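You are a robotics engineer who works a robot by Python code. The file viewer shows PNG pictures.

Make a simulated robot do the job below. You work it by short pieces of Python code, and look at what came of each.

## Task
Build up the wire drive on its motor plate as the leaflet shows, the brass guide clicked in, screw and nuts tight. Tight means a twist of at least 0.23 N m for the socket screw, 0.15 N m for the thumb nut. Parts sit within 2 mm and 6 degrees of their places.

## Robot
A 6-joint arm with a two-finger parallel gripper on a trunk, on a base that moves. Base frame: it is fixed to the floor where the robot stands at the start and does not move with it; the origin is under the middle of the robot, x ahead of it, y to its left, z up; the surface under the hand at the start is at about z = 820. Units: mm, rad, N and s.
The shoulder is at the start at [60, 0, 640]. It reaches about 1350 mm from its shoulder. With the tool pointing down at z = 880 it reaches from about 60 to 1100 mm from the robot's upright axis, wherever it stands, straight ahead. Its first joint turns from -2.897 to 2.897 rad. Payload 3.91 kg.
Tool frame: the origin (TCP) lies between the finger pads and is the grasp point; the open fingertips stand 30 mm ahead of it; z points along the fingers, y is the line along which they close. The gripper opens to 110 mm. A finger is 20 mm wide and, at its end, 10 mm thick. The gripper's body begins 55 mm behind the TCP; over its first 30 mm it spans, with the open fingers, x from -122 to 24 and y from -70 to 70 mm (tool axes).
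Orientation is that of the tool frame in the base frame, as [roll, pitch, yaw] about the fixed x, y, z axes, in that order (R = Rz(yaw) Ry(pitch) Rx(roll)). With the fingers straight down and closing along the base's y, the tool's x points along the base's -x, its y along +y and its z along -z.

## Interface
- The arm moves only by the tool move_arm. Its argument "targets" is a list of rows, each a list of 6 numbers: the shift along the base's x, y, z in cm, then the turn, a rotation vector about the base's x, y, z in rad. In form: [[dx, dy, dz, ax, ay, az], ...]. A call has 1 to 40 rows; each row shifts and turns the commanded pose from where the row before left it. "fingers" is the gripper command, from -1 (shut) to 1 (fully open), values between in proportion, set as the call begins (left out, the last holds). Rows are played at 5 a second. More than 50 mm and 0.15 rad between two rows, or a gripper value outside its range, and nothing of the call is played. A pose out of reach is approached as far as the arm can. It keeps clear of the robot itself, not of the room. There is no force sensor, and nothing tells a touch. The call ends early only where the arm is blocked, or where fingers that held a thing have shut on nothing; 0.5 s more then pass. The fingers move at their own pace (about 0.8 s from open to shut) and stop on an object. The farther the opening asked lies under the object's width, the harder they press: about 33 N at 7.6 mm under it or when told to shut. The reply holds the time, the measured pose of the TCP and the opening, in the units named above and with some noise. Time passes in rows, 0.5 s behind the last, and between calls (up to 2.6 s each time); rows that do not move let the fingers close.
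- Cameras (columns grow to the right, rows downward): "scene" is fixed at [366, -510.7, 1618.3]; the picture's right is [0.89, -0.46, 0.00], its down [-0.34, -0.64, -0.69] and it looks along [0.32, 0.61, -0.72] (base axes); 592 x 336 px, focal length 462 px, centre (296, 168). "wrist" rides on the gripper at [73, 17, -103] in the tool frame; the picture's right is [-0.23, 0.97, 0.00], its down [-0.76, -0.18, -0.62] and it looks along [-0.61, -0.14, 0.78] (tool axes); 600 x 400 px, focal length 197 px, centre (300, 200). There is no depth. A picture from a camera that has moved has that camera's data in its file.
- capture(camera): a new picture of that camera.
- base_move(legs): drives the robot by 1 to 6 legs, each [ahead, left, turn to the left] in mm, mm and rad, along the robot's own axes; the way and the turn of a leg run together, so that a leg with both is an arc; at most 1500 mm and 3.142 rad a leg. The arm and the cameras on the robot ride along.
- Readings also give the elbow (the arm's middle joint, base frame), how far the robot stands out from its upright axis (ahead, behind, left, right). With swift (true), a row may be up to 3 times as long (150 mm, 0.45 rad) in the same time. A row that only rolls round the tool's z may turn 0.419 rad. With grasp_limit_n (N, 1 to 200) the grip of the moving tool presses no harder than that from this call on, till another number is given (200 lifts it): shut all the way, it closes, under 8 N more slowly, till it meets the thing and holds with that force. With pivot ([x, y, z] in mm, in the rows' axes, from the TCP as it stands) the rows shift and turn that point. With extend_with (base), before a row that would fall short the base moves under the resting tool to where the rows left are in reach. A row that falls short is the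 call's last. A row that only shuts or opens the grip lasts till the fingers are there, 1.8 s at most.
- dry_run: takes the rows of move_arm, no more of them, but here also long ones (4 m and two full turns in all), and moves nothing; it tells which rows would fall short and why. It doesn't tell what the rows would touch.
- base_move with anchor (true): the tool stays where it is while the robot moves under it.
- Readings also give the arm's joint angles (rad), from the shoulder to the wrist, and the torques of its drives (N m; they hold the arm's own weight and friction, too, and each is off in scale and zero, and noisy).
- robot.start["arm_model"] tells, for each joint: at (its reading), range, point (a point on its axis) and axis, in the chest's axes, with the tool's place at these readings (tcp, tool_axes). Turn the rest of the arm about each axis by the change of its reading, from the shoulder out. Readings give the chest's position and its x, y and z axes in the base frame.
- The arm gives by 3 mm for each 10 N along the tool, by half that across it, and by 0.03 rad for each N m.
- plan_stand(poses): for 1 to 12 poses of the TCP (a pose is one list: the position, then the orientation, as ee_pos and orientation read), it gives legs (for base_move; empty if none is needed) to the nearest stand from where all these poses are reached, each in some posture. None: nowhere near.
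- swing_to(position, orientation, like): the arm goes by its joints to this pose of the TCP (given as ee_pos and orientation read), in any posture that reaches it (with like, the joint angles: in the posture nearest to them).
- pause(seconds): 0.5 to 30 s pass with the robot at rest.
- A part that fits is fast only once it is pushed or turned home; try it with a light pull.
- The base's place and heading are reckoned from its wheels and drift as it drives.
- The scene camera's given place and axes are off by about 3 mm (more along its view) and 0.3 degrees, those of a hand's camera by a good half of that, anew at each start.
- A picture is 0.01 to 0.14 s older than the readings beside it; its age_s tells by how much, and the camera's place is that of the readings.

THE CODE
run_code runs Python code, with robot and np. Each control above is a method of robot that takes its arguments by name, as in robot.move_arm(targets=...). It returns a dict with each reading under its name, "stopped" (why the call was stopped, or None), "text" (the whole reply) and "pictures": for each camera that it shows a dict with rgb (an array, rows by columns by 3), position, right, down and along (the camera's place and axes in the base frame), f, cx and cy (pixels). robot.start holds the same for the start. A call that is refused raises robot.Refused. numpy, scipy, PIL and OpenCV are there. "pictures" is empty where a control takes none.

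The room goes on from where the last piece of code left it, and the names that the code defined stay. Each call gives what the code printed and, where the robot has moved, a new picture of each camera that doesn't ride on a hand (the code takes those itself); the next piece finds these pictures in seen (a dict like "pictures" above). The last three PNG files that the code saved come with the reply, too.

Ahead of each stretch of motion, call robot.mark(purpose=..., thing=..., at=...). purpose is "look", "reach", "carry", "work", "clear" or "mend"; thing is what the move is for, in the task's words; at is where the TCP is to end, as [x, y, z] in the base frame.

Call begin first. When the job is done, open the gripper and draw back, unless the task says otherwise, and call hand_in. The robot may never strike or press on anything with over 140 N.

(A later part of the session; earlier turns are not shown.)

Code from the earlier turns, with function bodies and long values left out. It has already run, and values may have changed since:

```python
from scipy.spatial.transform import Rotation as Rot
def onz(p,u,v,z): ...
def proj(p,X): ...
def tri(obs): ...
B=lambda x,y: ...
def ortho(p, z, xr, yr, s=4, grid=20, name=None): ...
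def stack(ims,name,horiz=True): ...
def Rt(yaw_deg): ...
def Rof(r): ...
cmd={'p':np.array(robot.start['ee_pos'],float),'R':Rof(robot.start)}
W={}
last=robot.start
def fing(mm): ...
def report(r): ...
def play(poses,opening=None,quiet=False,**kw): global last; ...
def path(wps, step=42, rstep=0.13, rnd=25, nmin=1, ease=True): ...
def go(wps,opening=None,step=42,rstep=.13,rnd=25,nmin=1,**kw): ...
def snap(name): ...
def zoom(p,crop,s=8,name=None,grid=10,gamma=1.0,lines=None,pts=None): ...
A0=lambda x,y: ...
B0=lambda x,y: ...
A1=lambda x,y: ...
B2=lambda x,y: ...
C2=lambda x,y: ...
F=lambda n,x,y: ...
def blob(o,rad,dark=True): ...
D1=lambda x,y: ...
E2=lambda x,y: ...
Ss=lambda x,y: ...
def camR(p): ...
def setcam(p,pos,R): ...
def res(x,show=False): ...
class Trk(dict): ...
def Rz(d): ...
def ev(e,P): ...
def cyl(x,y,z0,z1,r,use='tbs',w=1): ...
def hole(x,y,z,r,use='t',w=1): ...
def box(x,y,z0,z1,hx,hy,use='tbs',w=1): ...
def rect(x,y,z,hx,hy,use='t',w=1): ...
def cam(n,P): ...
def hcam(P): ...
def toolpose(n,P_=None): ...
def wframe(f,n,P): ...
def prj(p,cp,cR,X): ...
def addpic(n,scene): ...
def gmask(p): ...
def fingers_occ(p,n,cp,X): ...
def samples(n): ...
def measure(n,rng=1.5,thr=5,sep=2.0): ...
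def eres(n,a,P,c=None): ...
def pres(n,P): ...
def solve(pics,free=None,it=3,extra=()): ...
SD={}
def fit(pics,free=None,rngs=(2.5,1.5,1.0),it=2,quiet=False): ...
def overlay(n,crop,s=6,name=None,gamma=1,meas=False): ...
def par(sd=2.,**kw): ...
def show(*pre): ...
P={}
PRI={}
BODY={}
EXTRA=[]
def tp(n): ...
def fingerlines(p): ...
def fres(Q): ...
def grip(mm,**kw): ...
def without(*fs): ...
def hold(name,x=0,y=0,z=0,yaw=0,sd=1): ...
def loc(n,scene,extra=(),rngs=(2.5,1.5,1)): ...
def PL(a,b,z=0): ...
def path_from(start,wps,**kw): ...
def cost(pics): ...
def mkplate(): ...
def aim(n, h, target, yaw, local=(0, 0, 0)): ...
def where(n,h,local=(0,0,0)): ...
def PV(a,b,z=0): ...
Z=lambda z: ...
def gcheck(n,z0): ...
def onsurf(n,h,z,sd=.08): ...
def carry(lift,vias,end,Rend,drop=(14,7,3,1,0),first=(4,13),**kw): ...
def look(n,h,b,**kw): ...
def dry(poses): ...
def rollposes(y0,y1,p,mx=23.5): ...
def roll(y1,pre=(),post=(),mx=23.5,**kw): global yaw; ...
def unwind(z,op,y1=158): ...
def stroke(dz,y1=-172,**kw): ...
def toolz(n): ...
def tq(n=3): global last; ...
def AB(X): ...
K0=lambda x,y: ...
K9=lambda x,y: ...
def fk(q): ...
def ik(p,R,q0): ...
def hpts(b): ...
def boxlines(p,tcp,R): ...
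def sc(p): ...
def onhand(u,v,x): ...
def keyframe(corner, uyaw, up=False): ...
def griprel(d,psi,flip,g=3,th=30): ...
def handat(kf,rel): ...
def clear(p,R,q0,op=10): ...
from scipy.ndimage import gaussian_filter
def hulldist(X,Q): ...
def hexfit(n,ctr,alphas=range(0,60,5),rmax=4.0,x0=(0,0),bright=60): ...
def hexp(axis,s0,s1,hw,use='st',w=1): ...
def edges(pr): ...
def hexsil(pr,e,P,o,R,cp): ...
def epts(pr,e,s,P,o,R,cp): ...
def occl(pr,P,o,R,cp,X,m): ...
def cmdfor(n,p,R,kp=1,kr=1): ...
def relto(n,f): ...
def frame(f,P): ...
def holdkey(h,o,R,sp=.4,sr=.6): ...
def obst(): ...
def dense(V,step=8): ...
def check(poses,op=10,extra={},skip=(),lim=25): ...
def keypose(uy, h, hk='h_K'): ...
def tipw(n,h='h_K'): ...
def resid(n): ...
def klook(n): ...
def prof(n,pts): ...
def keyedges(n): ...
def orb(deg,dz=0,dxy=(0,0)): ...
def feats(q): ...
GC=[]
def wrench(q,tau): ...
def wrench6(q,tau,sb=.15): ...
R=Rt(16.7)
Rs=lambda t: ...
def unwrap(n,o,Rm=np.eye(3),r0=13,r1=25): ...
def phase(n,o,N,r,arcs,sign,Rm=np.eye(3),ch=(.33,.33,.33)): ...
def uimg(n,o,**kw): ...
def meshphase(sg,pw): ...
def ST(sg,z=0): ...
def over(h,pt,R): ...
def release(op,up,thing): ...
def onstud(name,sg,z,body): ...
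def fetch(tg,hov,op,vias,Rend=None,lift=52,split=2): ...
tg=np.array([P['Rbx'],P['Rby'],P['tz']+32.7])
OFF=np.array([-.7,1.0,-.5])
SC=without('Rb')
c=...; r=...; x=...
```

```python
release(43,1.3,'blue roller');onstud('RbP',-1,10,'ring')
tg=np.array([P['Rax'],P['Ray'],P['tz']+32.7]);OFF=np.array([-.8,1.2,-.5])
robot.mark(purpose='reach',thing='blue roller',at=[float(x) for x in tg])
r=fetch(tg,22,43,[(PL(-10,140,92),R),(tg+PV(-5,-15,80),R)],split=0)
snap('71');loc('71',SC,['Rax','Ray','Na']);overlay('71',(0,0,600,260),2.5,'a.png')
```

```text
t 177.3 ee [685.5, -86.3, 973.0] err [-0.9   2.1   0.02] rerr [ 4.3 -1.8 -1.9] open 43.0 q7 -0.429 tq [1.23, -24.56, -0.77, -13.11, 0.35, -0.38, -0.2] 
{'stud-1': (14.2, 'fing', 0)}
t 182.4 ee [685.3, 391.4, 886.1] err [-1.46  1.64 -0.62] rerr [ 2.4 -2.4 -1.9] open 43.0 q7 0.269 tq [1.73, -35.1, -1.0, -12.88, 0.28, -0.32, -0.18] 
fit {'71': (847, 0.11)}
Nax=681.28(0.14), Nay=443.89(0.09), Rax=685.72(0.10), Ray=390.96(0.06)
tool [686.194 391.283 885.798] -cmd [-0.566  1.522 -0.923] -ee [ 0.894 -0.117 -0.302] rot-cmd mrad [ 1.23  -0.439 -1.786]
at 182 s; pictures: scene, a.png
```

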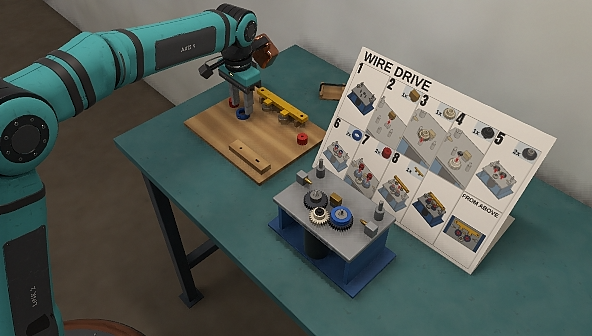

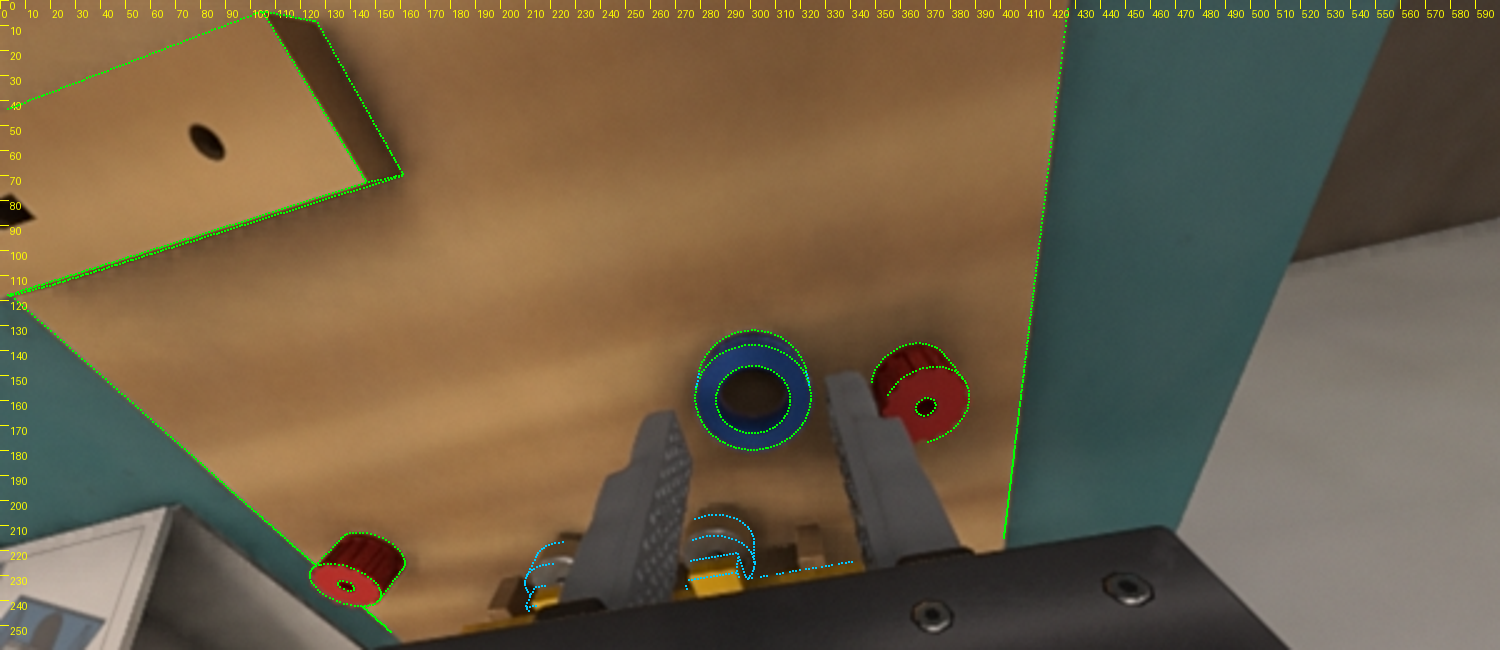

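```python
tg=np.array([P['Rax'],P['Ray'],P['tz']+32.7]);OFF=np.array([-.6,1.3,-.6])
r=play([(tg+[0,0,z]-OFF,R) for z in(17,11,6,2,0)]);r=grip(0)
snap('72');SC=without('Ra');hold('h_Ra',0,0,-32.7);EXTRA.append(onsurf('72','h_Ra','tz'));loc('72',SC+[('h_Ra','ring')],['h_Ra'])
if 33<r['opening']<38:
    OFFP=np.array([-.5,1.0,-.5]);robot.mark(purpose='carry',thing='blue roller',at=[float(x) for x in ST(1,43)])
    r=carry(65,[(PL(-5,185,98),R),(ST(1,92)+PV(0,5),R)],over('h_Ra',ST(1,24.5),R),R,drop=(16,9,4,1,0))
    x=look('73','h_Ra','ring');print(x[:2]-[P['st_a'],P['st_b']])
    overlay('73',(190,95,390,225),7,'a.png',gamma=.7)
```

```text
t 183.8 ee [685.8, 390.3, 865.2] err [-0.52  0.64  0.38] rerr [ 2.4 -2.4 -1.9] open 43.0 q7 0.269 tq [1.6, -35.6, -0.72, -12.53, 0.34, -0.59, -0.13] 
t 184.3 ee [685.3, 390.6, 865.3] err [-1.02  0.94  0.48] rerr [2.9 2.9 0.1] open 35.4 q7 0.271 tq [1.19, -35.71, -0.84, -13.17, 0.3, -0.34, -0.14] 
fit {'72': (764, 0.1)}
h_Rax=1.00(0.09), h_Ray=-0.05(0.08), h_Raz=-32.59(0.09), h_Rayaw=0.00(0.99), h_Ratx=0.04(0.35), h_Raty=-0.57(0.26)
tool [684.935 390.75  864.129] -cmd [-1.389  1.093 -0.693] -ee [-0.365  0.15  -1.171] rot-cmd mrad [ 0.422  0.535 -1.999]
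t 189.3 ee [665.9, -25.3, 986.0] err [-1.35  1.92 -1.22] rerr [3.4 1.  0.1] open 35.4 q7 -0.332 tq [1.81, -22.35, -0.26, -13.3, 0.37, -0.56, -0.06] 
fit {'73': (1574, 0.13)}
tool [666.811 -25.783 986.211] -cmd [-0.436  1.44  -1.005] -ee [ 0.911 -0.483  0.211] rot-cmd mrad [ 2.79   2.225 -1.79 ]
h_Ra in plate frame [-20.458  32.492  23.994] rot deg [ 0.225 -0.493 -0.108]
[0.144 0.509]
at 189 s; pictures: scene, a.png
```

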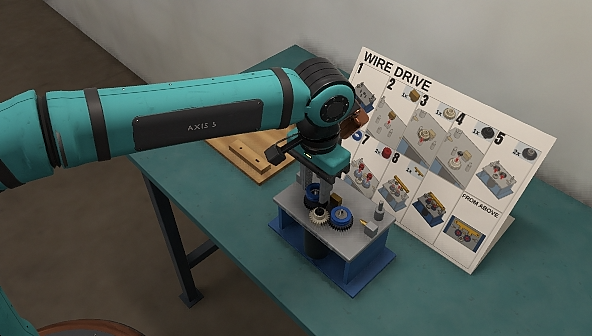

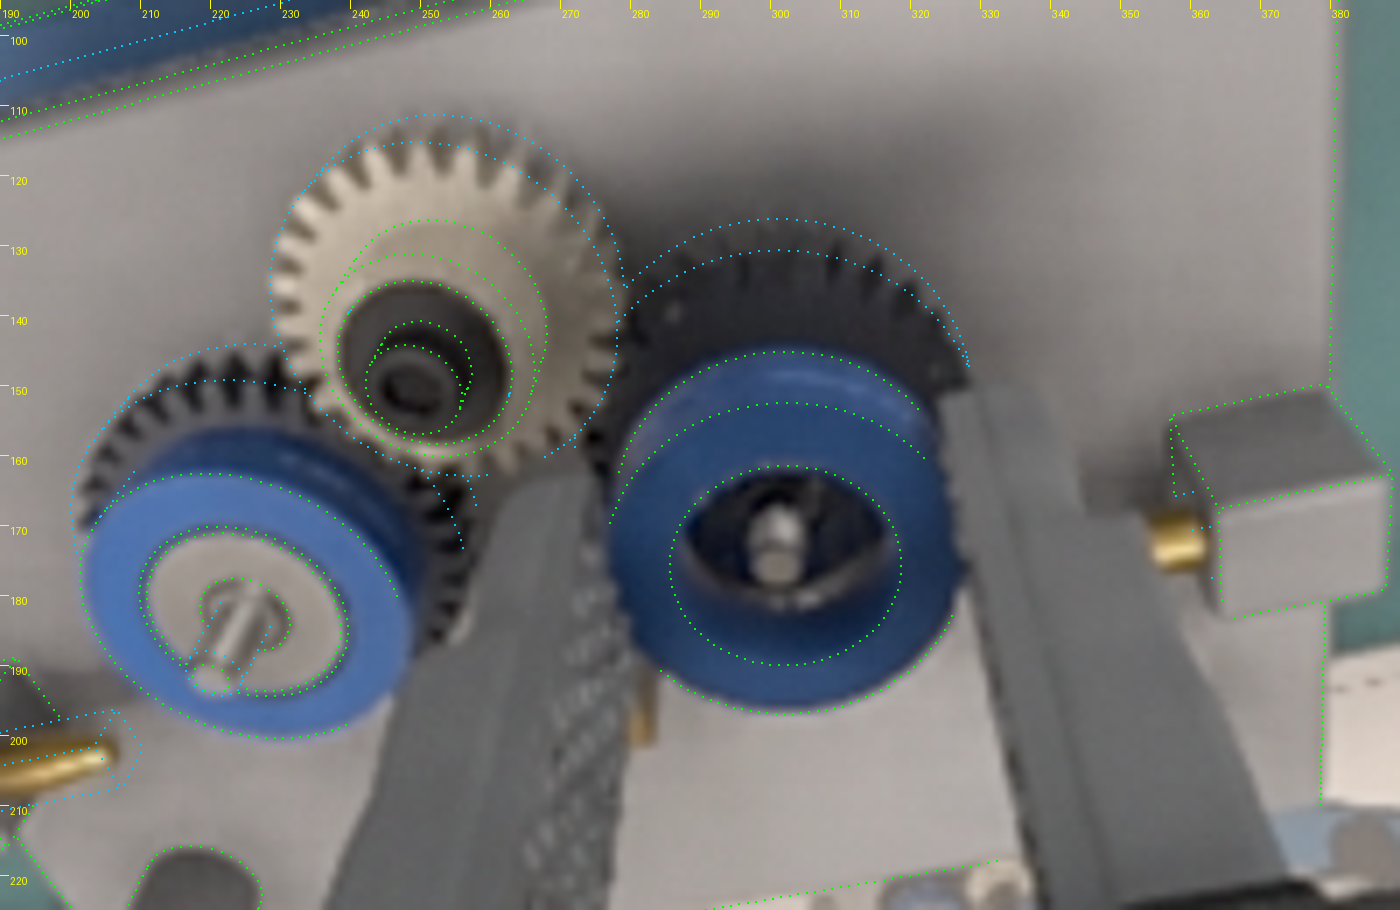

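```python
c=cmd['p']+PV(-.1,-.35)
r=play([(c-[0,0,z],R) for z in(1,3,5,6.5)])
x=look('74','h_Ra','ring')
if x[2]<19.5:
    c=cmd['p'].copy();r=play([(c-[0,0,z*(x[2]-10.1+2.3)],R) for z in(.3,.6,.85,1)])
    x=look('75','h_Ra','ring');overlay('75',(170,95,390,235),6.5,'a.png',gamma=.7)
for k in('Nb','Na'):
    tg=np.array([P[k+'x'],P[k+'y'],P['tz']+37]);print(k,AB(tg),Rz(-P['Byaw'])@(frame('B',P)[0]-tg));check([(tg,R),(tg+[0,0,60],R)],38,skip=('tray',))
```

```text
t 190.4 ee [666.4, -25.9, 981.2] err [-0.85  1.69  0.48] rerr [2.9 2.9 0.1] open 35.4 q7 -0.333 tq [1.27, -23.22, -1.23, -12.5, 0.35, -0.51, -0.02] 
fit {'74': (1631, 0.13)}
tool [666.82  -25.996 980.508] -cmd [-0.433  1.59  -0.208] -ee [ 0.42  -0.096 -0.692] rot-cmd mrad [ 2.559  3.13  -2.477]
h_Ra in plate frame [-20.542  32.286  18.29 ] rot deg [ 0.227 -0.44  -0.147]
t 191.4 ee [666.3, -26.4, 971.2] err [-0.95  1.19  0.97] rerr [3.4 1.  0.1] open 35.4 q7 -0.333 tq [0.89, -18.9, -0.87, -10.75, 0.43, -0.25, -0.14] 
fit {'75': (1420, 0.11)}
tool [666.586 -26.137 971.935] -cmd [-0.666  1.449  1.709] -ee [0.286 0.263 0.735] rot-cmd mrad [ 2.827  0.889 -2.37 ]
h_Ra in plate frame [-20.734  32.205   9.719] rot deg [ 0.205 -0.567 -0.141]
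Nb [156.9 245.4 -61.1] [ 42.999 120.141 -16.939]
{'leaflet': (13.4, 'body', 0)}
Na [127.5 478.1 -61.1] [  71.981 -112.657  -16.939]
{}
at 191 s; pictures: scene, a.png
```

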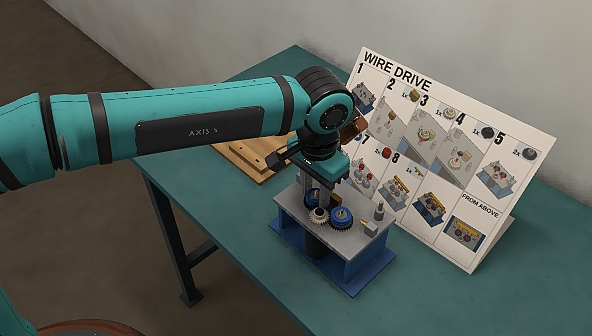

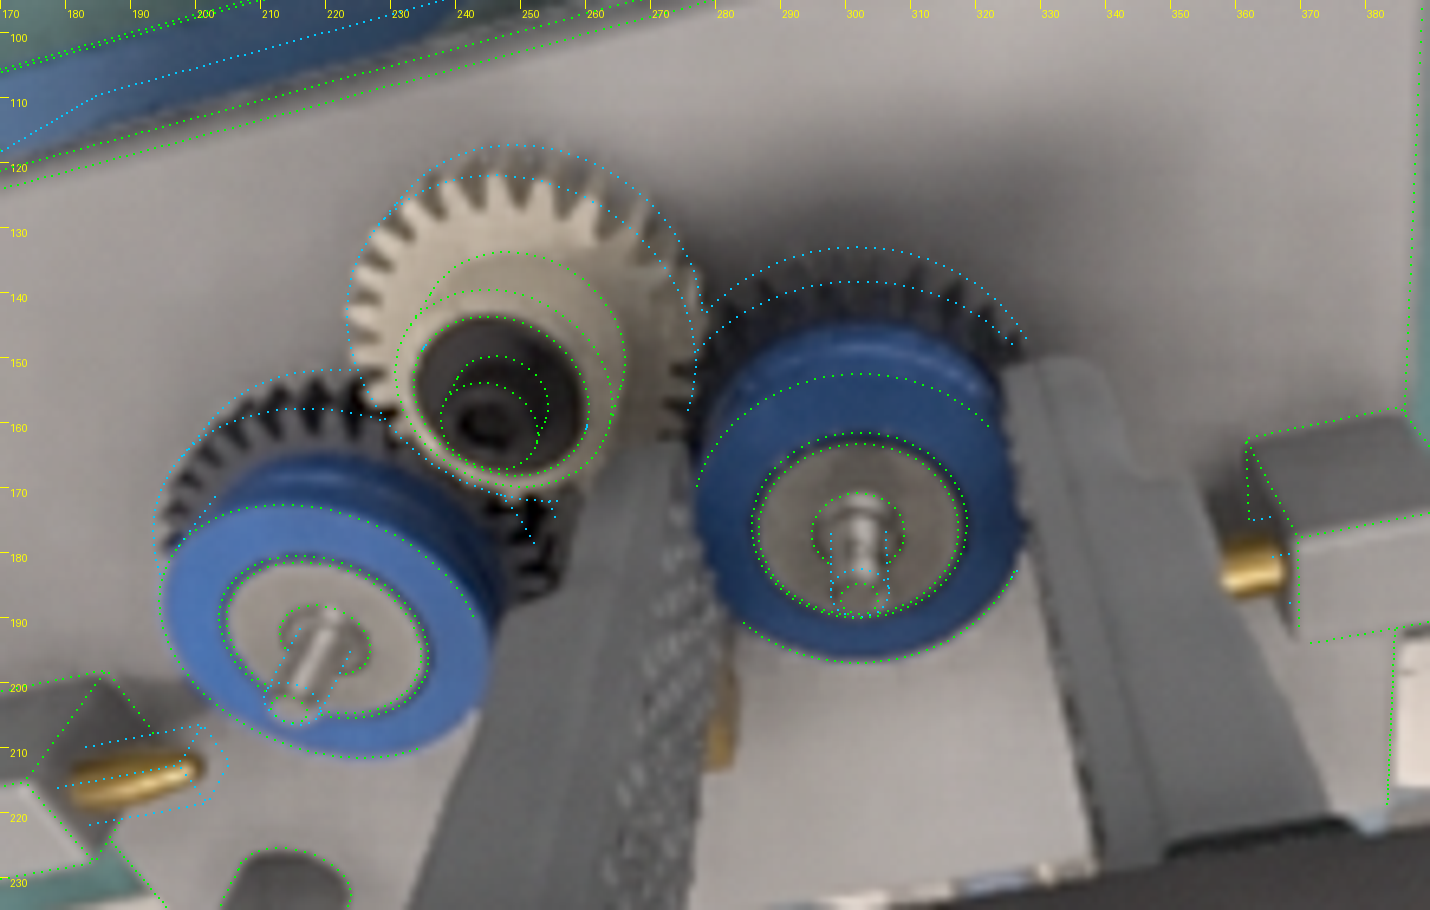

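```python
tg=np.array([P['Nbx'],P['Nby'],P['tz']+38.3]);OFF=np.array([-1.1,1.1,-.4]);RN=Rt(106.7)
check([(tg,RN),(tg+[0,0,30],RN),(tg+[0,0,80],RN)],38,skip=('tray',))
release(43,2,'blue roller');onstud('RaP',1,10,'ring')
robot.mark(purpose='reach',thing='thumb nut',at=[float(x) for x in tg])
c=cmd['p'].copy();end=tg+[0,0,18]-OFF
poses=[(c+[0,0,6],R),(c+[0,0,20],R)]
poses+=path_from(poses[-1],[(c+[0,0,52],R),(PL(0,150,95),Rt(55)),(tg+PV(-10,0,85),Rt(103)),(end+[0,0,8],RN)],rnd=35)+[(end+[0,0,z],RN) for z in(3,0)]
check(poses[2:],43,skip=('tray',))
```

```text
{'leaflet': (26.4, 'hous', 0)}
t 192.1 ee [666.4, -25.9, 971.0] err [-0.85  1.69 -1.23] rerr [3.4 1.  0.1] open 43.0 q7 -0.333 tq [1.33, -22.82, -0.64, -12.73, 0.36, -0.34, -0.18] 
{'leaflet': (32.2, 'body', 12), 'post1': (22.0, 'fing', 4), 'block1': (24.9, 'fing', 0), 'stud1': (13.9, 'fing', 0), 'stud-1': (26.1, 'fing', 0)}
at 192 s; pictures: scene
```

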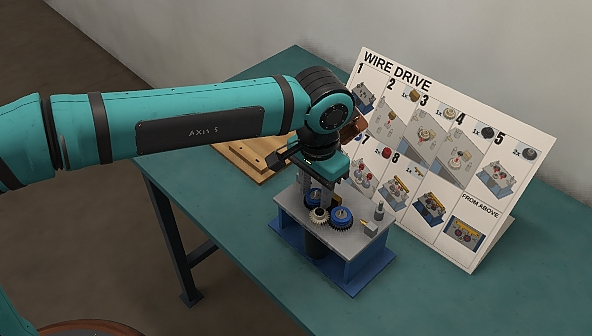

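```python
r=play(poses)
snap('76');loc('76',SC,['Nb'],rngs=(3,2,1.5,1));overlay('76',(0,0,600,260),2.5,'a.png');zoom(W['76'],(265,130,340,190),14,'b.png',gamma=.7)
```

```text
t 197.3 ee [775.0, 230.1, 888.2] err [-2.52  1.75 -0.02] rerr [ 2.5  5.5 -2.7] open 43.0 q7 -1.55 tq [1.94, -35.13, -0.51, -12.29, 0.45, -0.38, -0.12] 
fit {'76': (967, 0.13)}
Nbx=776.59(0.09), Nby=229.47(0.08)
tool [775.842 229.79  888.486] -cmd [-1.681  1.44   0.265] -ee [ 0.842 -0.31   0.286] rot-cmd mrad [ 0.814  6.886 -2.35 ]
at 197 s; pictures: scene, a.png, b.png
```

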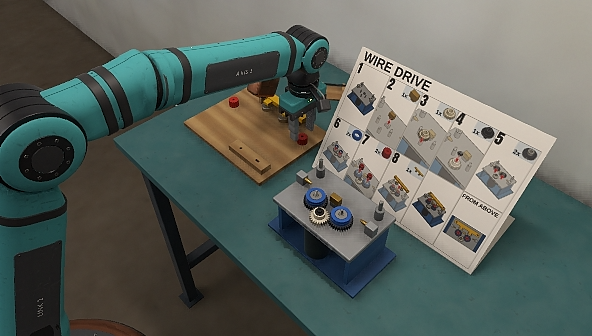

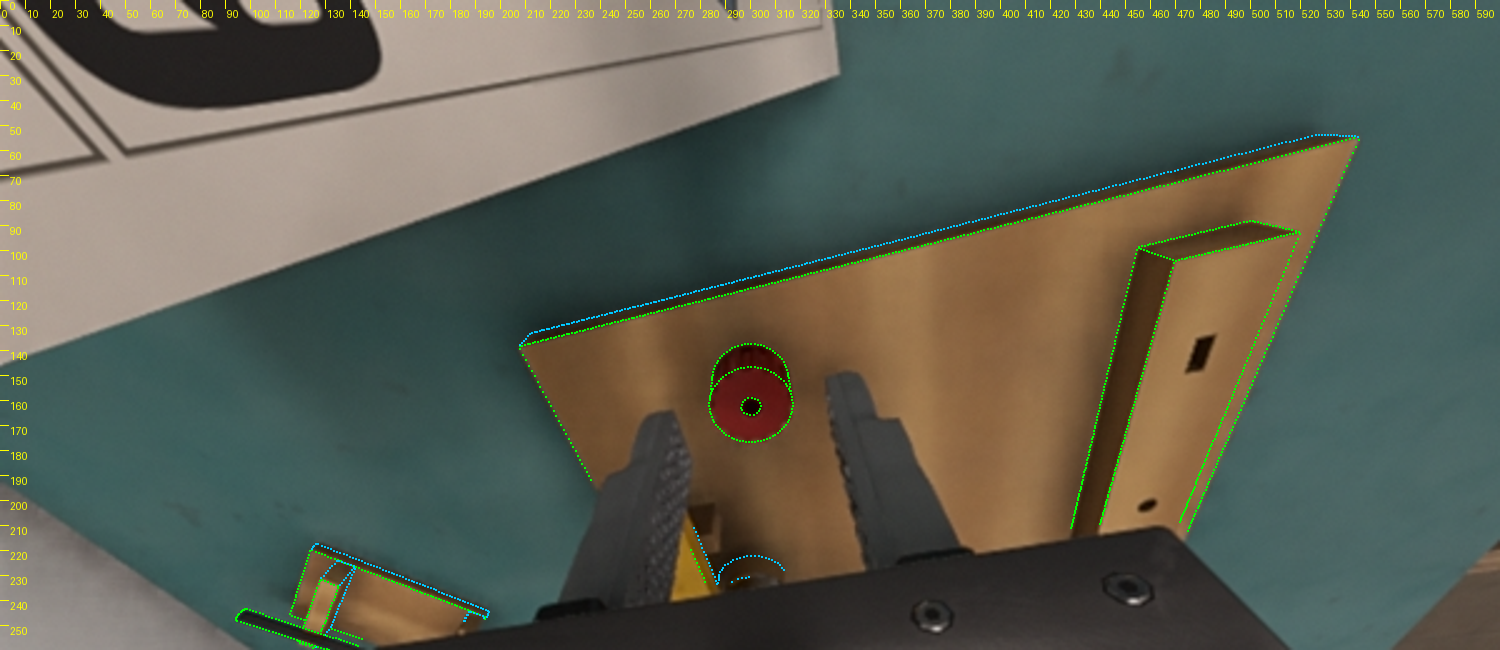

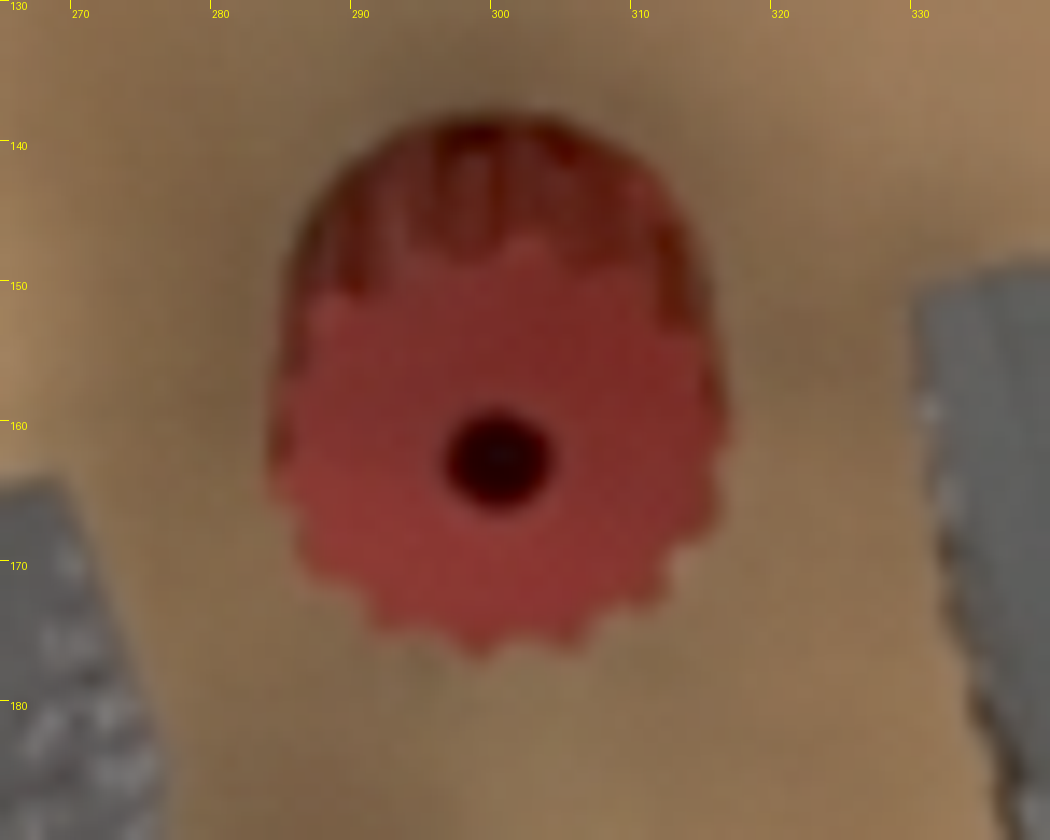

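```python
tg=np.array([P['Nbx'],P['Nby'],P['tz']+38.3]);OFF=np.array([-1.5,1.3,0]);RN2=Rot.from_rotvec([0,-.004,0]).as_matrix()@RN
r=play([(tg+[0,0,z]-OFF,RN2) for z in(13,7,2.5,0)],opening=36);r=grip(0)
snap('77');SC=without('Nb');hold('h_Nb',0,0,-38.3);EXTRA.append(onsurf('77','h_Nb','tz'));loc('77',SC+[('h_Nb','nut')],['h_Nb']);show('nu')
OFFP=np.array([-1.4,1.0,0]);R2=Rt(157);yaw=157.
c=cmd['p'].copy();end=over('h_Nb',ST(-1,37.5),R2)
poses=[(c+[0,0,4],RN2),(c+[0,0,13],RN2)]
poses+=path_from(poses[-1],[(c+PV(-12,0,70),RN),(PL(20,160,108),Rt(130)),(ST(-1,100)+PV(0,5),Rt(155)),(end+[0,0,12],R2)],rnd=35)+[(end+[0,0,z],R2) for z in(6,2.5,.7,0)]
check(poses,26,{'nut':hpts((-13,13,-13,13,-38.5,-20))},skip=('tray',))
```

```text
t 198.3 ee [777.7, 229.0, 871.6] err [-0.39  0.83  1.78] rerr [ 3.2  0.2 -3.7] open 35.9 q7 -1.55 tq [1.44, -35.68, -0.71, -12.34, 0.41, -0.34, -0.16] 
t 198.9 ee [777.2, 229.3, 871.3] err [-0.89  1.13  1.48] rerr [ 0.7  1.5 -3.7] open 23.3 q7 -1.55 tq [0.99, -34.98, -0.61, -11.53, 0.37, -0.29, -0.11] 
fit {'77': (933, 0.15)}
h_Nbx=0.10(0.12), h_Nby=-0.04(0.14), h_Nbz=-38.97(0.09), h_Nbyaw=0.00(0.99), h_Nbtx=-0.18(0.41), h_Nbty=0.27(0.37)
tool [777.068 229.855 870.521] -cmd [-1.027  1.689  0.699] -ee [-0.132  0.555 -0.779] rot-cmd mrad [ 0.685  1.097 -2.038]
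nu_h=18.16(0.03), nu_r=13.02(0.03), nu_ri=3.02(0.03)
{'leaflet': (26.1, 'hous', 0), 'plate': (38.0, 'nut', 18), 'post1': (19.9, 'nut', 10), 'block1': (40.3, 'nut', 11), 'stud1': (27.6, 'nut', 12), 'post-1': (34.8, 'nut', 18), 'block-1': (14.0, 'nut', 18), 'stud-1': (3.0, 'nut', 18)}
at 199 s; pictures: scene
```

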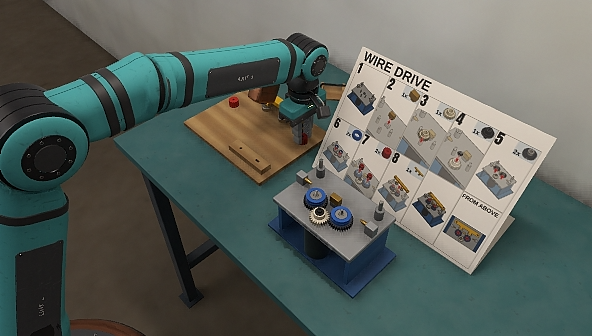

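```python
robot.mark(purpose='carry',thing='thumb nut',at=[float(x) for x in ST(-1,66)])
if 'every row' in dry(poses+[(end,Rt(y)) for y in(90,0,-90,-173)])['text']:
    r=play(poses)
    x=look('78','h_Nb','nut',rngs=(3,2,1.5,1));print(x[:2]-[P['st_a'],-P['st_b']])
    overlay('78',(0,0,600,260),2.5,'a.png')
```

```text
every row is in reach
t 203.7 ee [686.6, -87.2, 1005.1] err [-0.98  1.12 -1.  ] rerr [-0.2  1.2  3.4] open 23.3 q7 -2.882 tq [1.36, -24.16, -1.08, -12.59, 0.33, -0.22, -0.16] 
fit {'78': (1025, 0.21)}
tool [ 686.71   -87.196 1005.743] -cmd [-0.872  1.128 -0.359] -ee [0.11  0.004 0.643] rot-cmd mrad [-0.358  1.542  2.845]
h_Nb in plate frame [-20.122 -32.008  37.141] rot deg [ -0.123   0.195 140.461]
[ 0.481 -0.025]
at 204 s; pictures: scene, a.png
```

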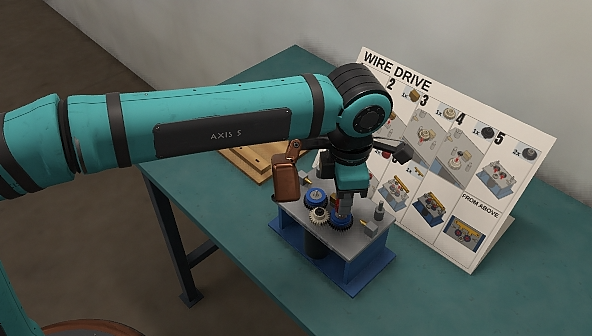

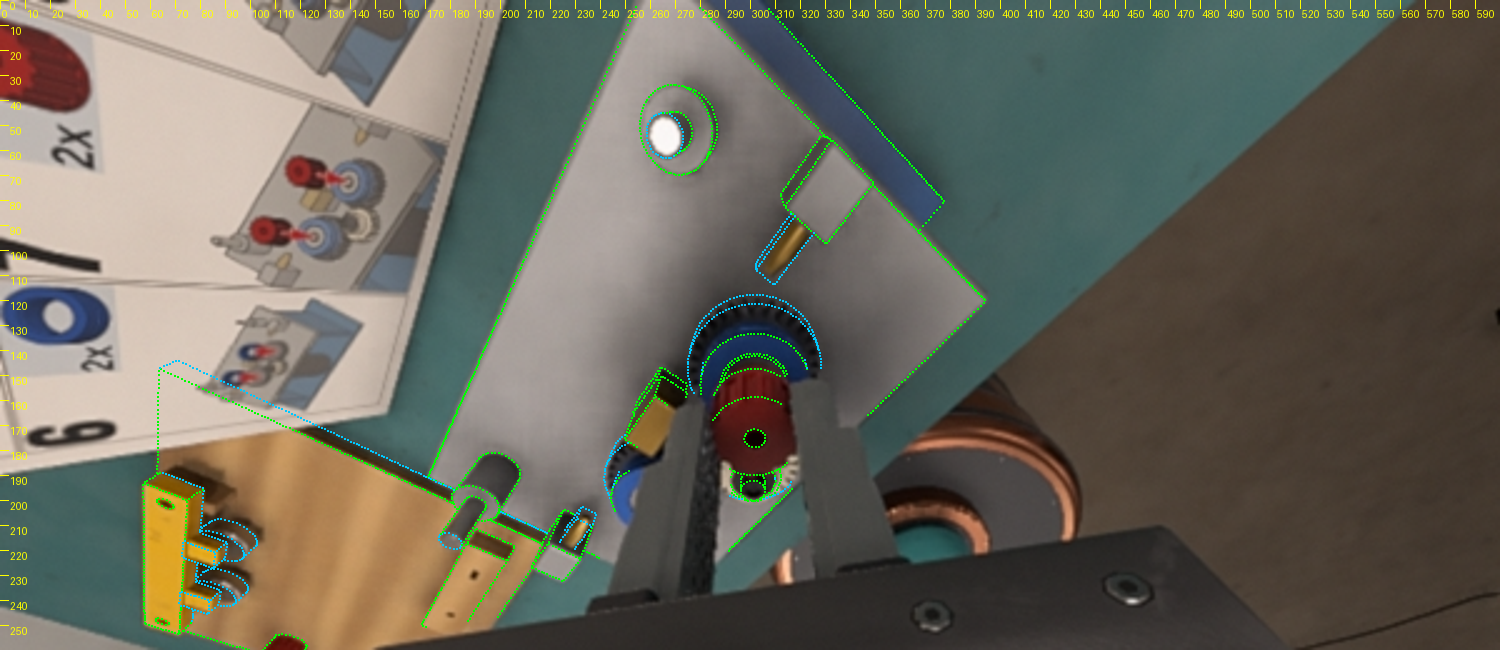

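```python
c=cmd['p']+PV(-.35,0)
r=play([(c-[0,0,z],R2) for z in(1,2.5,4.5,6.5,7.5)])
x=look('79','h_Nb','nut');print(x[:2]-[P['st_a'],-P['st_b']])
```

```text
t 205.0 ee [685.8, -87.4, 998.5] err [-1.45  1.03 -0.1 ] rerr [1.9 0.3 3.4] open 23.3 q7 -2.882 tq [1.58, -25.35, -1.19, -12.85, 0.29, -0.25, -0.17] 
fit {'79': (769, 0.16)}
tool [686.309 -86.382 997.761] -cmd [-0.938  2.043 -0.841] -ee [ 0.509  1.018 -0.739] rot-cmd mrad [-0.09   0.164  3.232]
h_Nb in plate frame [-20.217 -31.119  29.159] rot deg [ -0.167   0.262 140.483]
[0.385 0.864]
at 205 s; pictures: scene
```

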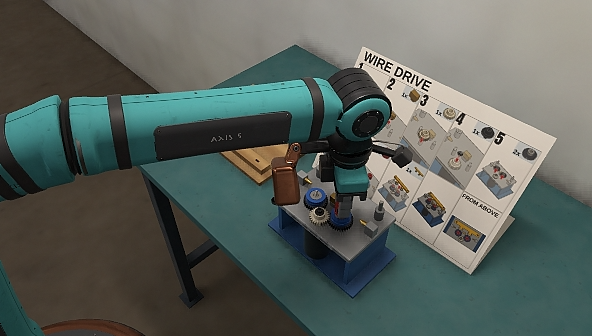

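```python
c=cmd['p']+PV(-.3,-.5)
r=play([(c-[0,0,z],R2) for z in(.7,2,3.3,4.2)])
x=look('80','h_Nb','nut');print(x[:2]-[P['st_a'],-P['st_b']])
overlay('80',(255,115,355,205),10,'a.png',gamma=.7)
```

```text
t 206.0 ee [687.2, -86.3, 995.8] err [0.1  2.69 1.4 ] rerr [-0.2  1.2  3.4] open 23.3 q7 -2.882 tq [2.69, -23.71, -0.6, -11.59, 0.03, -0.12, -0.2] 
fit {'80': (1069, 0.15)}
tool [686.496 -87.608 995.36 ] -cmd [-0.607  1.383  0.958] -ee [-0.704 -1.308 -0.44 ] rot-cmd mrad [-1.889  2.038  3.952]
h_Nb in plate frame [-20.481 -32.393  26.759] rot deg [ -0.031   0.203 140.525]
[ 0.122 -0.41 ]
at 206 s; pictures: scene, a.png
```

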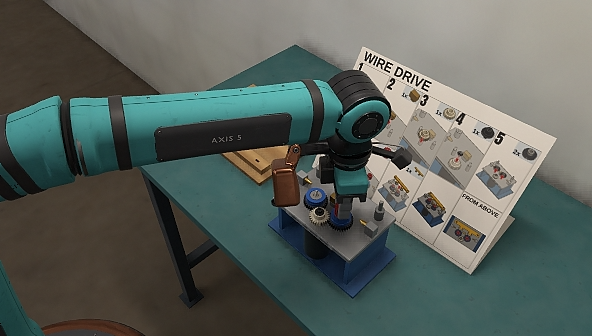

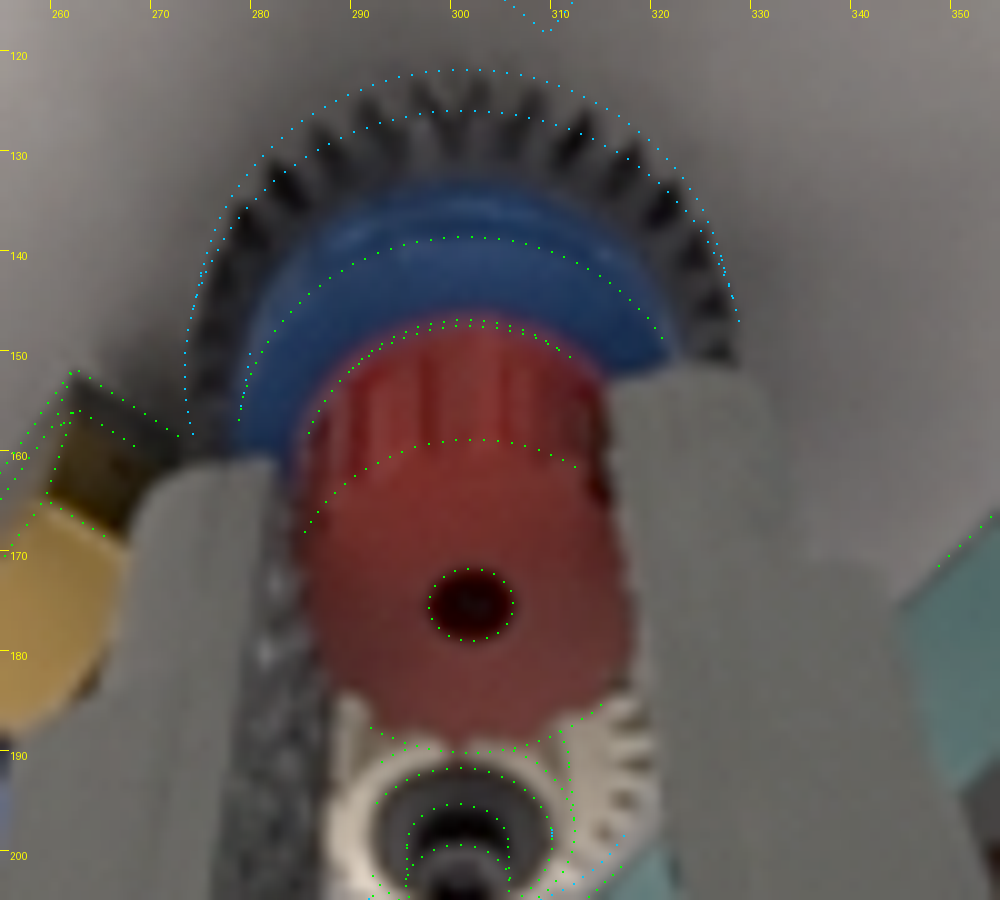

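```python
robot.mark(purpose='work',thing='thumb nut',at=[float(x) for x in ST(-1,61)])
AX=ST(-1)[:2]+[.85,-1.35];print(AX,cmd['p'])
r=roll(-173,pre=[(np.r_[AX,cmd['p'][2]-1.3],R2)])
x=look('81','h_Nb','nut',rngs=(3,2,1.5,1));print(x[:2]-[P['st_a'],-P['st_b']])
overlay('81',(255,115,355,205),10,'a.png',gamma=.7)
```

```text
[686.96 -88.6 ] [687.103 -88.99  994.402]
t 210.0 ee [687.3, -88.1, 993.9] err [0.34 0.5  0.8 ] rerr [-0.5 -1.1  2.8] open 23.3 q7 2.878 tq [1.9, -21.87, -1.28, -11.59, 0.25, -0.03, -0.22] 
fit {'81': (1245, 0.19)}
tool [686.349 -87.416 993.918] -cmd [-0.611  1.184  0.816] -ee [-0.951  0.684  0.018] rot-cmd mrad [-0.523 -1.059  3.931]
h_Nb in plate frame [-20.475 -32.186  25.316] rot deg [ -0.139   0.325 170.523]
[ 0.128 -0.203]
at 210 s; pictures: scene, a.png
```

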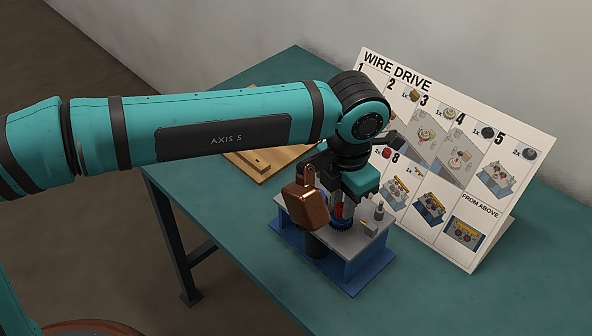

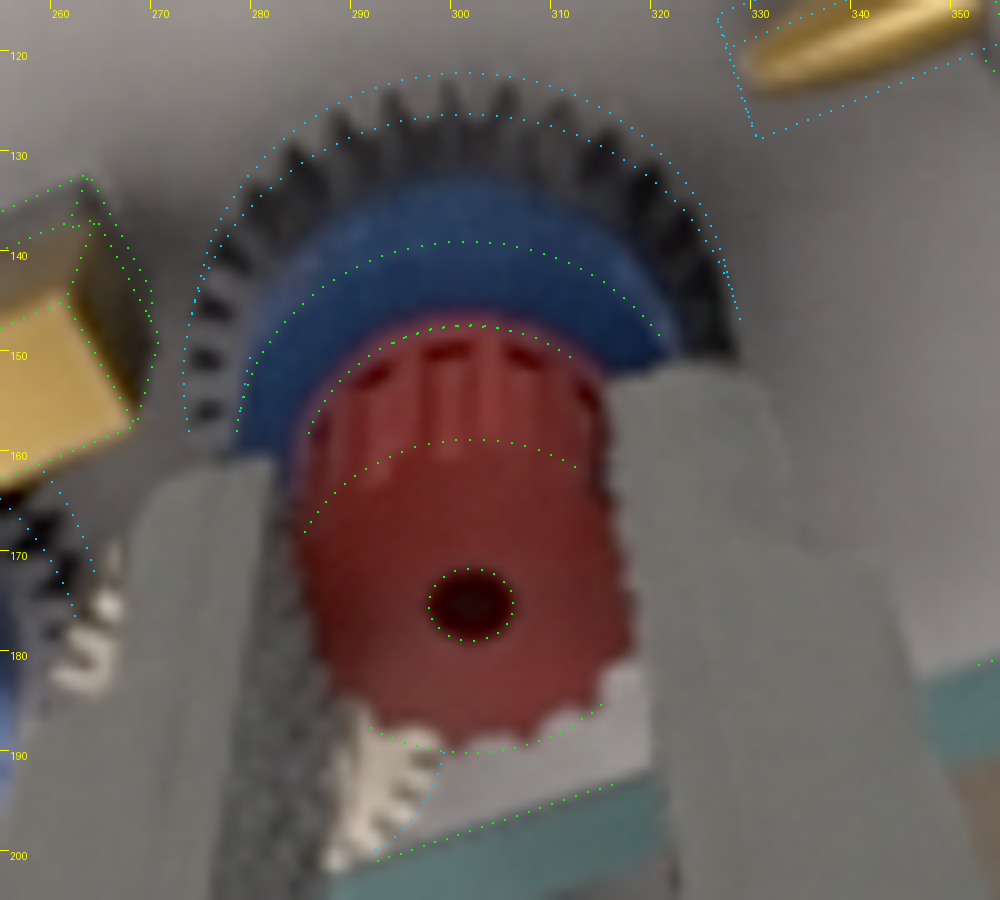

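```python
cnt=[82]
def nm(): cnt[0]+=1;return str(cnt[0]-1)
def nutz(name,z0,sg):
    n=nm();P[name+'z']=z0;PRI[name+'z']=(z0,2);snap(n);addpic(n,[s for s in SC if s[0]!=name]+[(name,'nutx')])
    fit([n],lambda k:k.startswith('c%s_'%n),rngs=(3,2,1.5,1),quiet=True);W[n]['scene']=list(SC)
    fit([n],lambda k:k.startswith(('c%s_'%n,name)),rngs=(1.5,1,1),quiet=True)
    print(n,'nut z %.2f (%.2f)'%(P[name+'z'],SD[name+'z']),'tool over stud',toolpose(n)[0]-ST(sg));return P[name+'z']
BODY['nutx']=[cyl(0,0,0,'nu_h','nu_r','')]
onstud('NbP',-1,25.3,'nut')
z=25.3
for k in range(2):
    unwind(P['pz']+z+39.5,34,157);z=nutz('NbP',z,-1)
    r=stroke(1.0,y1=-173);z=nutz('NbP',z-.9,-1)
    if r['stopped'] or r['joint torques'][6]>0: break
```

```text
t 214.0 ee [687.1, -88.1, 993.9] err [ 0.14  0.5  -0.53] rerr [2.2 1.2 3.4] open 34.1 q7 -2.883 tq [1.29, -24.64, -0.97, -12.39, 0.22, -0.16, -0.12] 
82 nut z 25.38 (0.15) tool over stud [ 0.149 -0.279 64.862]
t 218.2 ee [686.0, -87.1, 993.6] err [-0.96  1.5   0.17] rerr [-2.   2.8  2.8] open 23.4 q7 2.88 tq [1.2, -23.56, -0.73, -12.38, 0.36, -0.31, -0.05] 
83 nut z 24.10 (0.13) tool over stud [-0.366  0.009 63.055]
t 222.5 ee [687.4, -87.8, 993.2] err [ 0.44  0.8  -0.03] rerr [-0.2  1.2  1.4] open 34.3 q7 -2.882 tq [1.4, -24.0, -0.88, -12.2, 0.32, -0.25, -0.16] 
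84 nut z 24.56 (0.14) tool over stud [ 0.528  0.191 63.167]
t 226.7 ee [686.0, -87.1, 991.4] err [-0.96  1.5  -0.83] rerr [ 0.5  1.1 -0.2] open 23.6 q7 2.883 tq [1.25, -24.0, -0.76, -12.5, 0.43, -0.39, -0.1] 
85 nut z 23.07 (0.13) tool over stud [ 0.266 -0.099 61.971]
at 227 s; pictures: scene
```

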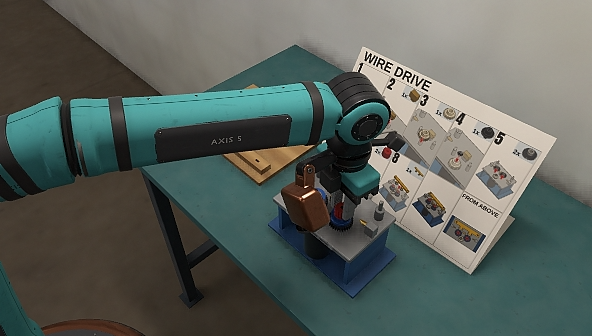

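```python
unwind(P['pz']+23.3+39.5,34,157);z=nutz('NbP',23.3,-1)
r=stroke(1.0,y1=-173);z=nutz('NbP',z-.9,-1)
```

```text
t 231.0 ee [685.2, -87.6, 992.1] err [-1.76  1.   -0.33] rerr [0.9 0.7 6.4] open 34.3 q7 -2.887 tq [2.17, -24.3, -0.95, -12.69, 0.31, -0.18, -0.12] 
86 nut z 23.43 (0.14) tool over stud [-0.006 -0.269 63.259]
t 235.2 ee [685.1, -87.4, 991.3] err [-1.86  1.2  -0.13] rerr [ 0.8 -1.9  0.8] open 23.2 q7 2.876 tq [1.31, -22.0, -0.72, -11.54, 0.23, -0.19, -0.19] 
87 nut z 22.23 (0.13) tool over stud [-0.426 -0.066 61.392]
at 235 s; pictures: scene
```

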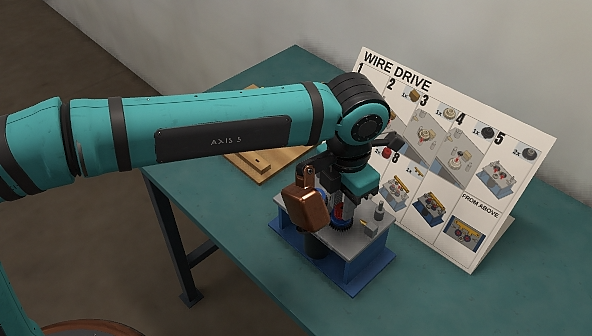

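```python
def t7(r=None):
    r=r or last;return r['joint torques'][6]-np.dot(feats(r['joint angles'])[6],GC[6])
def ribs(n,name,sg):
    t,tR=toolpose(n);im,th,rr=unwrap(n,ST(sg,P[name+'z']+P['nu_h']),tR,11,15);g=im.astype(float)[np.abs(rr-12.9)<.4].mean(0);g=g[:,0]/(g.sum(1)+1)
    d=(np.degrees(th)+45)%360;w=np.where(d<90,np.sin(np.pi*d/90)**2,0);g=g-gaussian_filter(g,50,mode='wrap');z=np.sum(w*g*np.exp(14j*th))/w.sum();return round(np.degrees(np.angle(z))/14,1),round(abs(z),3)
unwind(P['pz']+22.5+39.3,34,157);z=nutz('NbP',22.5,-1)
r=stroke(.4,y1=63);z=nutz('NbP',z-.25,-1);print('T7 %.2f'%t7(),ribs(str(cnt[0]-1),'NbP',-1))
while t7()<.13 and yaw>-130 and not r['stopped']:
    r=roll(yaw-46);z=nutz('NbP',z-.1,-1);print('yaw',yaw,'T7 %.2f'%t7(),ribs(str(cnt[0]-1),'NbP',-1))
stack([zoom(W[str(k)],(275,140,325,200),6,gamma=.7) for k in range(89,cnt[0])],'a.png')
```

```text
t 239.5 ee [685.0, -87.6, 990.8] err [-1.96  1.   -0.63] rerr [1.3 1.6 2.4] open 34.2 q7 -2.885 tq [1.06, -23.85, -0.98, -12.75, 0.18, -0.28, -0.14] 
88 nut z 22.37 (0.14) tool over stud [-0.397 -0.403 61.393]
t 241.5 ee [686.0, -86.7, 990.9] err [-0.96  1.9  -0.13] rerr [4.3 1.8 5. ] open 23.7 q7 -1.244 tq [1.13, -24.72, -0.79, -12.09, 0.38, -0.44, -0.22] 
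89 nut z 22.20 (0.14) tool over stud [ 0.42   0.19  60.806]
T7 -0.07 (np.float64(1.3), np.float64(0.018))
t 242.4 ee [686.1, -86.8, 990.8] err [-0.86  1.8  -0.23] rerr [ 3.7 -3.1  2.9] open 23.7 q7 -0.44 tq [2.8, -24.78, -0.24, -12.65, 0.17, -0.02, -0.1] 
90 nut z 22.24 (0.13) tool over stud [ 0.429 -0.047 61.108]
yaw 17 T7 0.05 (np.float64(-7.9), np.float64(0.011))
t 243.4 ee [686.0, -86.8, 990.6] err [-0.96  1.8  -0.43] rerr [-0.   1.2 14.6] open 23.6 q7 0.354 tq [1.75, -23.94, -0.4, -13.12, 0.45, -0.66, 0.15] 
91 nut z 22.96 (0.15) tool over stud [ 0.433 -0.153 61.006]
yaw -29 T7 0.30 (np.float64(12.2), np.float64(0.017))
at 243 s; pictures: scene, a.png
```

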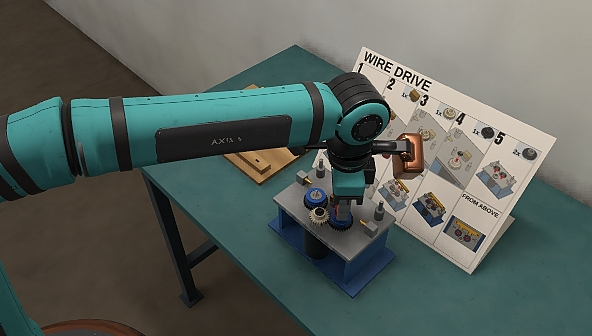

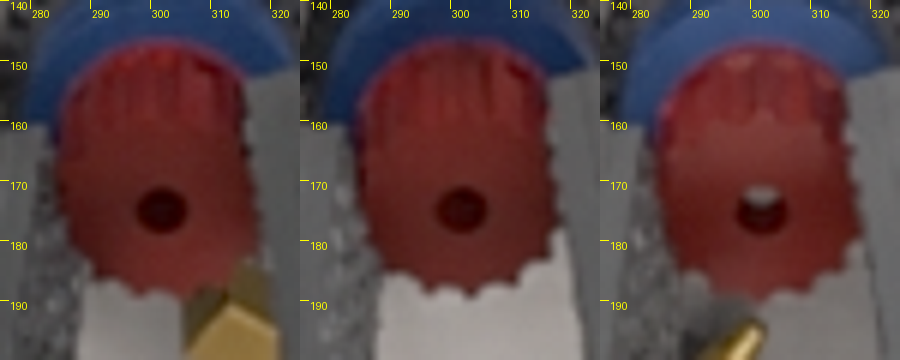

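```python
r=roll(yaw-10,mx=5);v=tq(2);print('T7',v[:,6].mean()+.153);report(last)
```

```text
t 244.3 ee [686.2, -86.9, 990.6] err [-0.76  1.7  -0.43] rerr [ 0.5  4.7 15.1] open 23.8 q7 0.527 tq [1.04, -24.55, -0.25, -12.69, 0.48, -0.63, 0.05] 
tq7 [ 0.05 -0.09 -0.01] mean [  1.243 -24.443  -0.55  -12.94    0.503  -0.6    -0.017]
T7 0.13633333333333333
t 245.3 ee [686.2, -87.0, 990.6] err [-0.76  1.6  -0.43] rerr [ 0.5  4.7 15.1] open 23.8 q7 0.529 tq [1.43, -24.19, -0.74, -13.08, 0.51, -0.63, -0.01]
at 245 s; pictures: scene
```

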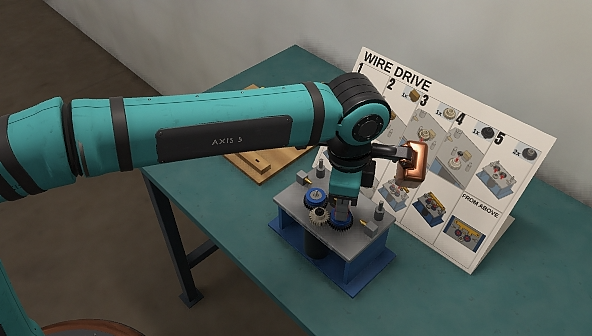

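```python
P['NbPz']=22.1;PRI['NbPz']=(22.1,.5)
release(36,0,'thumb nut')
tg=np.array([P['Nax'],P['Nay'],P['tz']+38.6]);OFF=np.array([-1.1,1.4,0]);RN=Rt(75)
robot.mark(purpose='reach',thing='thumb nut',at=[float(x) for x in tg])
r=fetch(tg,18,36,[(PL(-5,150,100),Rt(10)),(tg+PV(-5,-15,75),Rt(73))],Rend=RN,lift=42,split=0)
snap('100');loc('100',SC,['Na'],rngs=(3,2,1.5,1));overlay('100',(0,0,600,260),2.5,'a.png')
```

```text
t 246.1 ee [686.7, -87.2, 991.2] err [-0.26  1.4   0.17] rerr [-2.5 -0.6  0.1] open 35.8 q7 0.543 tq [1.2, -24.53, -1.07, -12.36, 0.23, -0.53, -0.1] 
{}
t 251.6 ee [679.6, 445.3, 887.3] err [-2.78  2.81 -0.82] rerr [6.7 1.9 1.6] open 35.8 q7 -0.693 tq [2.3, -38.12, -1.22, -12.48, 0.29, -0.36, -0.21] 
fit {'100': (914, 0.09)}
Nax=681.42(0.07), Nay=443.89(0.08)
tool [681.172 444.414 887.521] -cmd [-1.209  1.928 -0.6  ] -ee [ 1.572 -0.886  0.221] rot-cmd mrad [6.199 3.35  2.652]
at 252 s; pictures: scene, a.png
```

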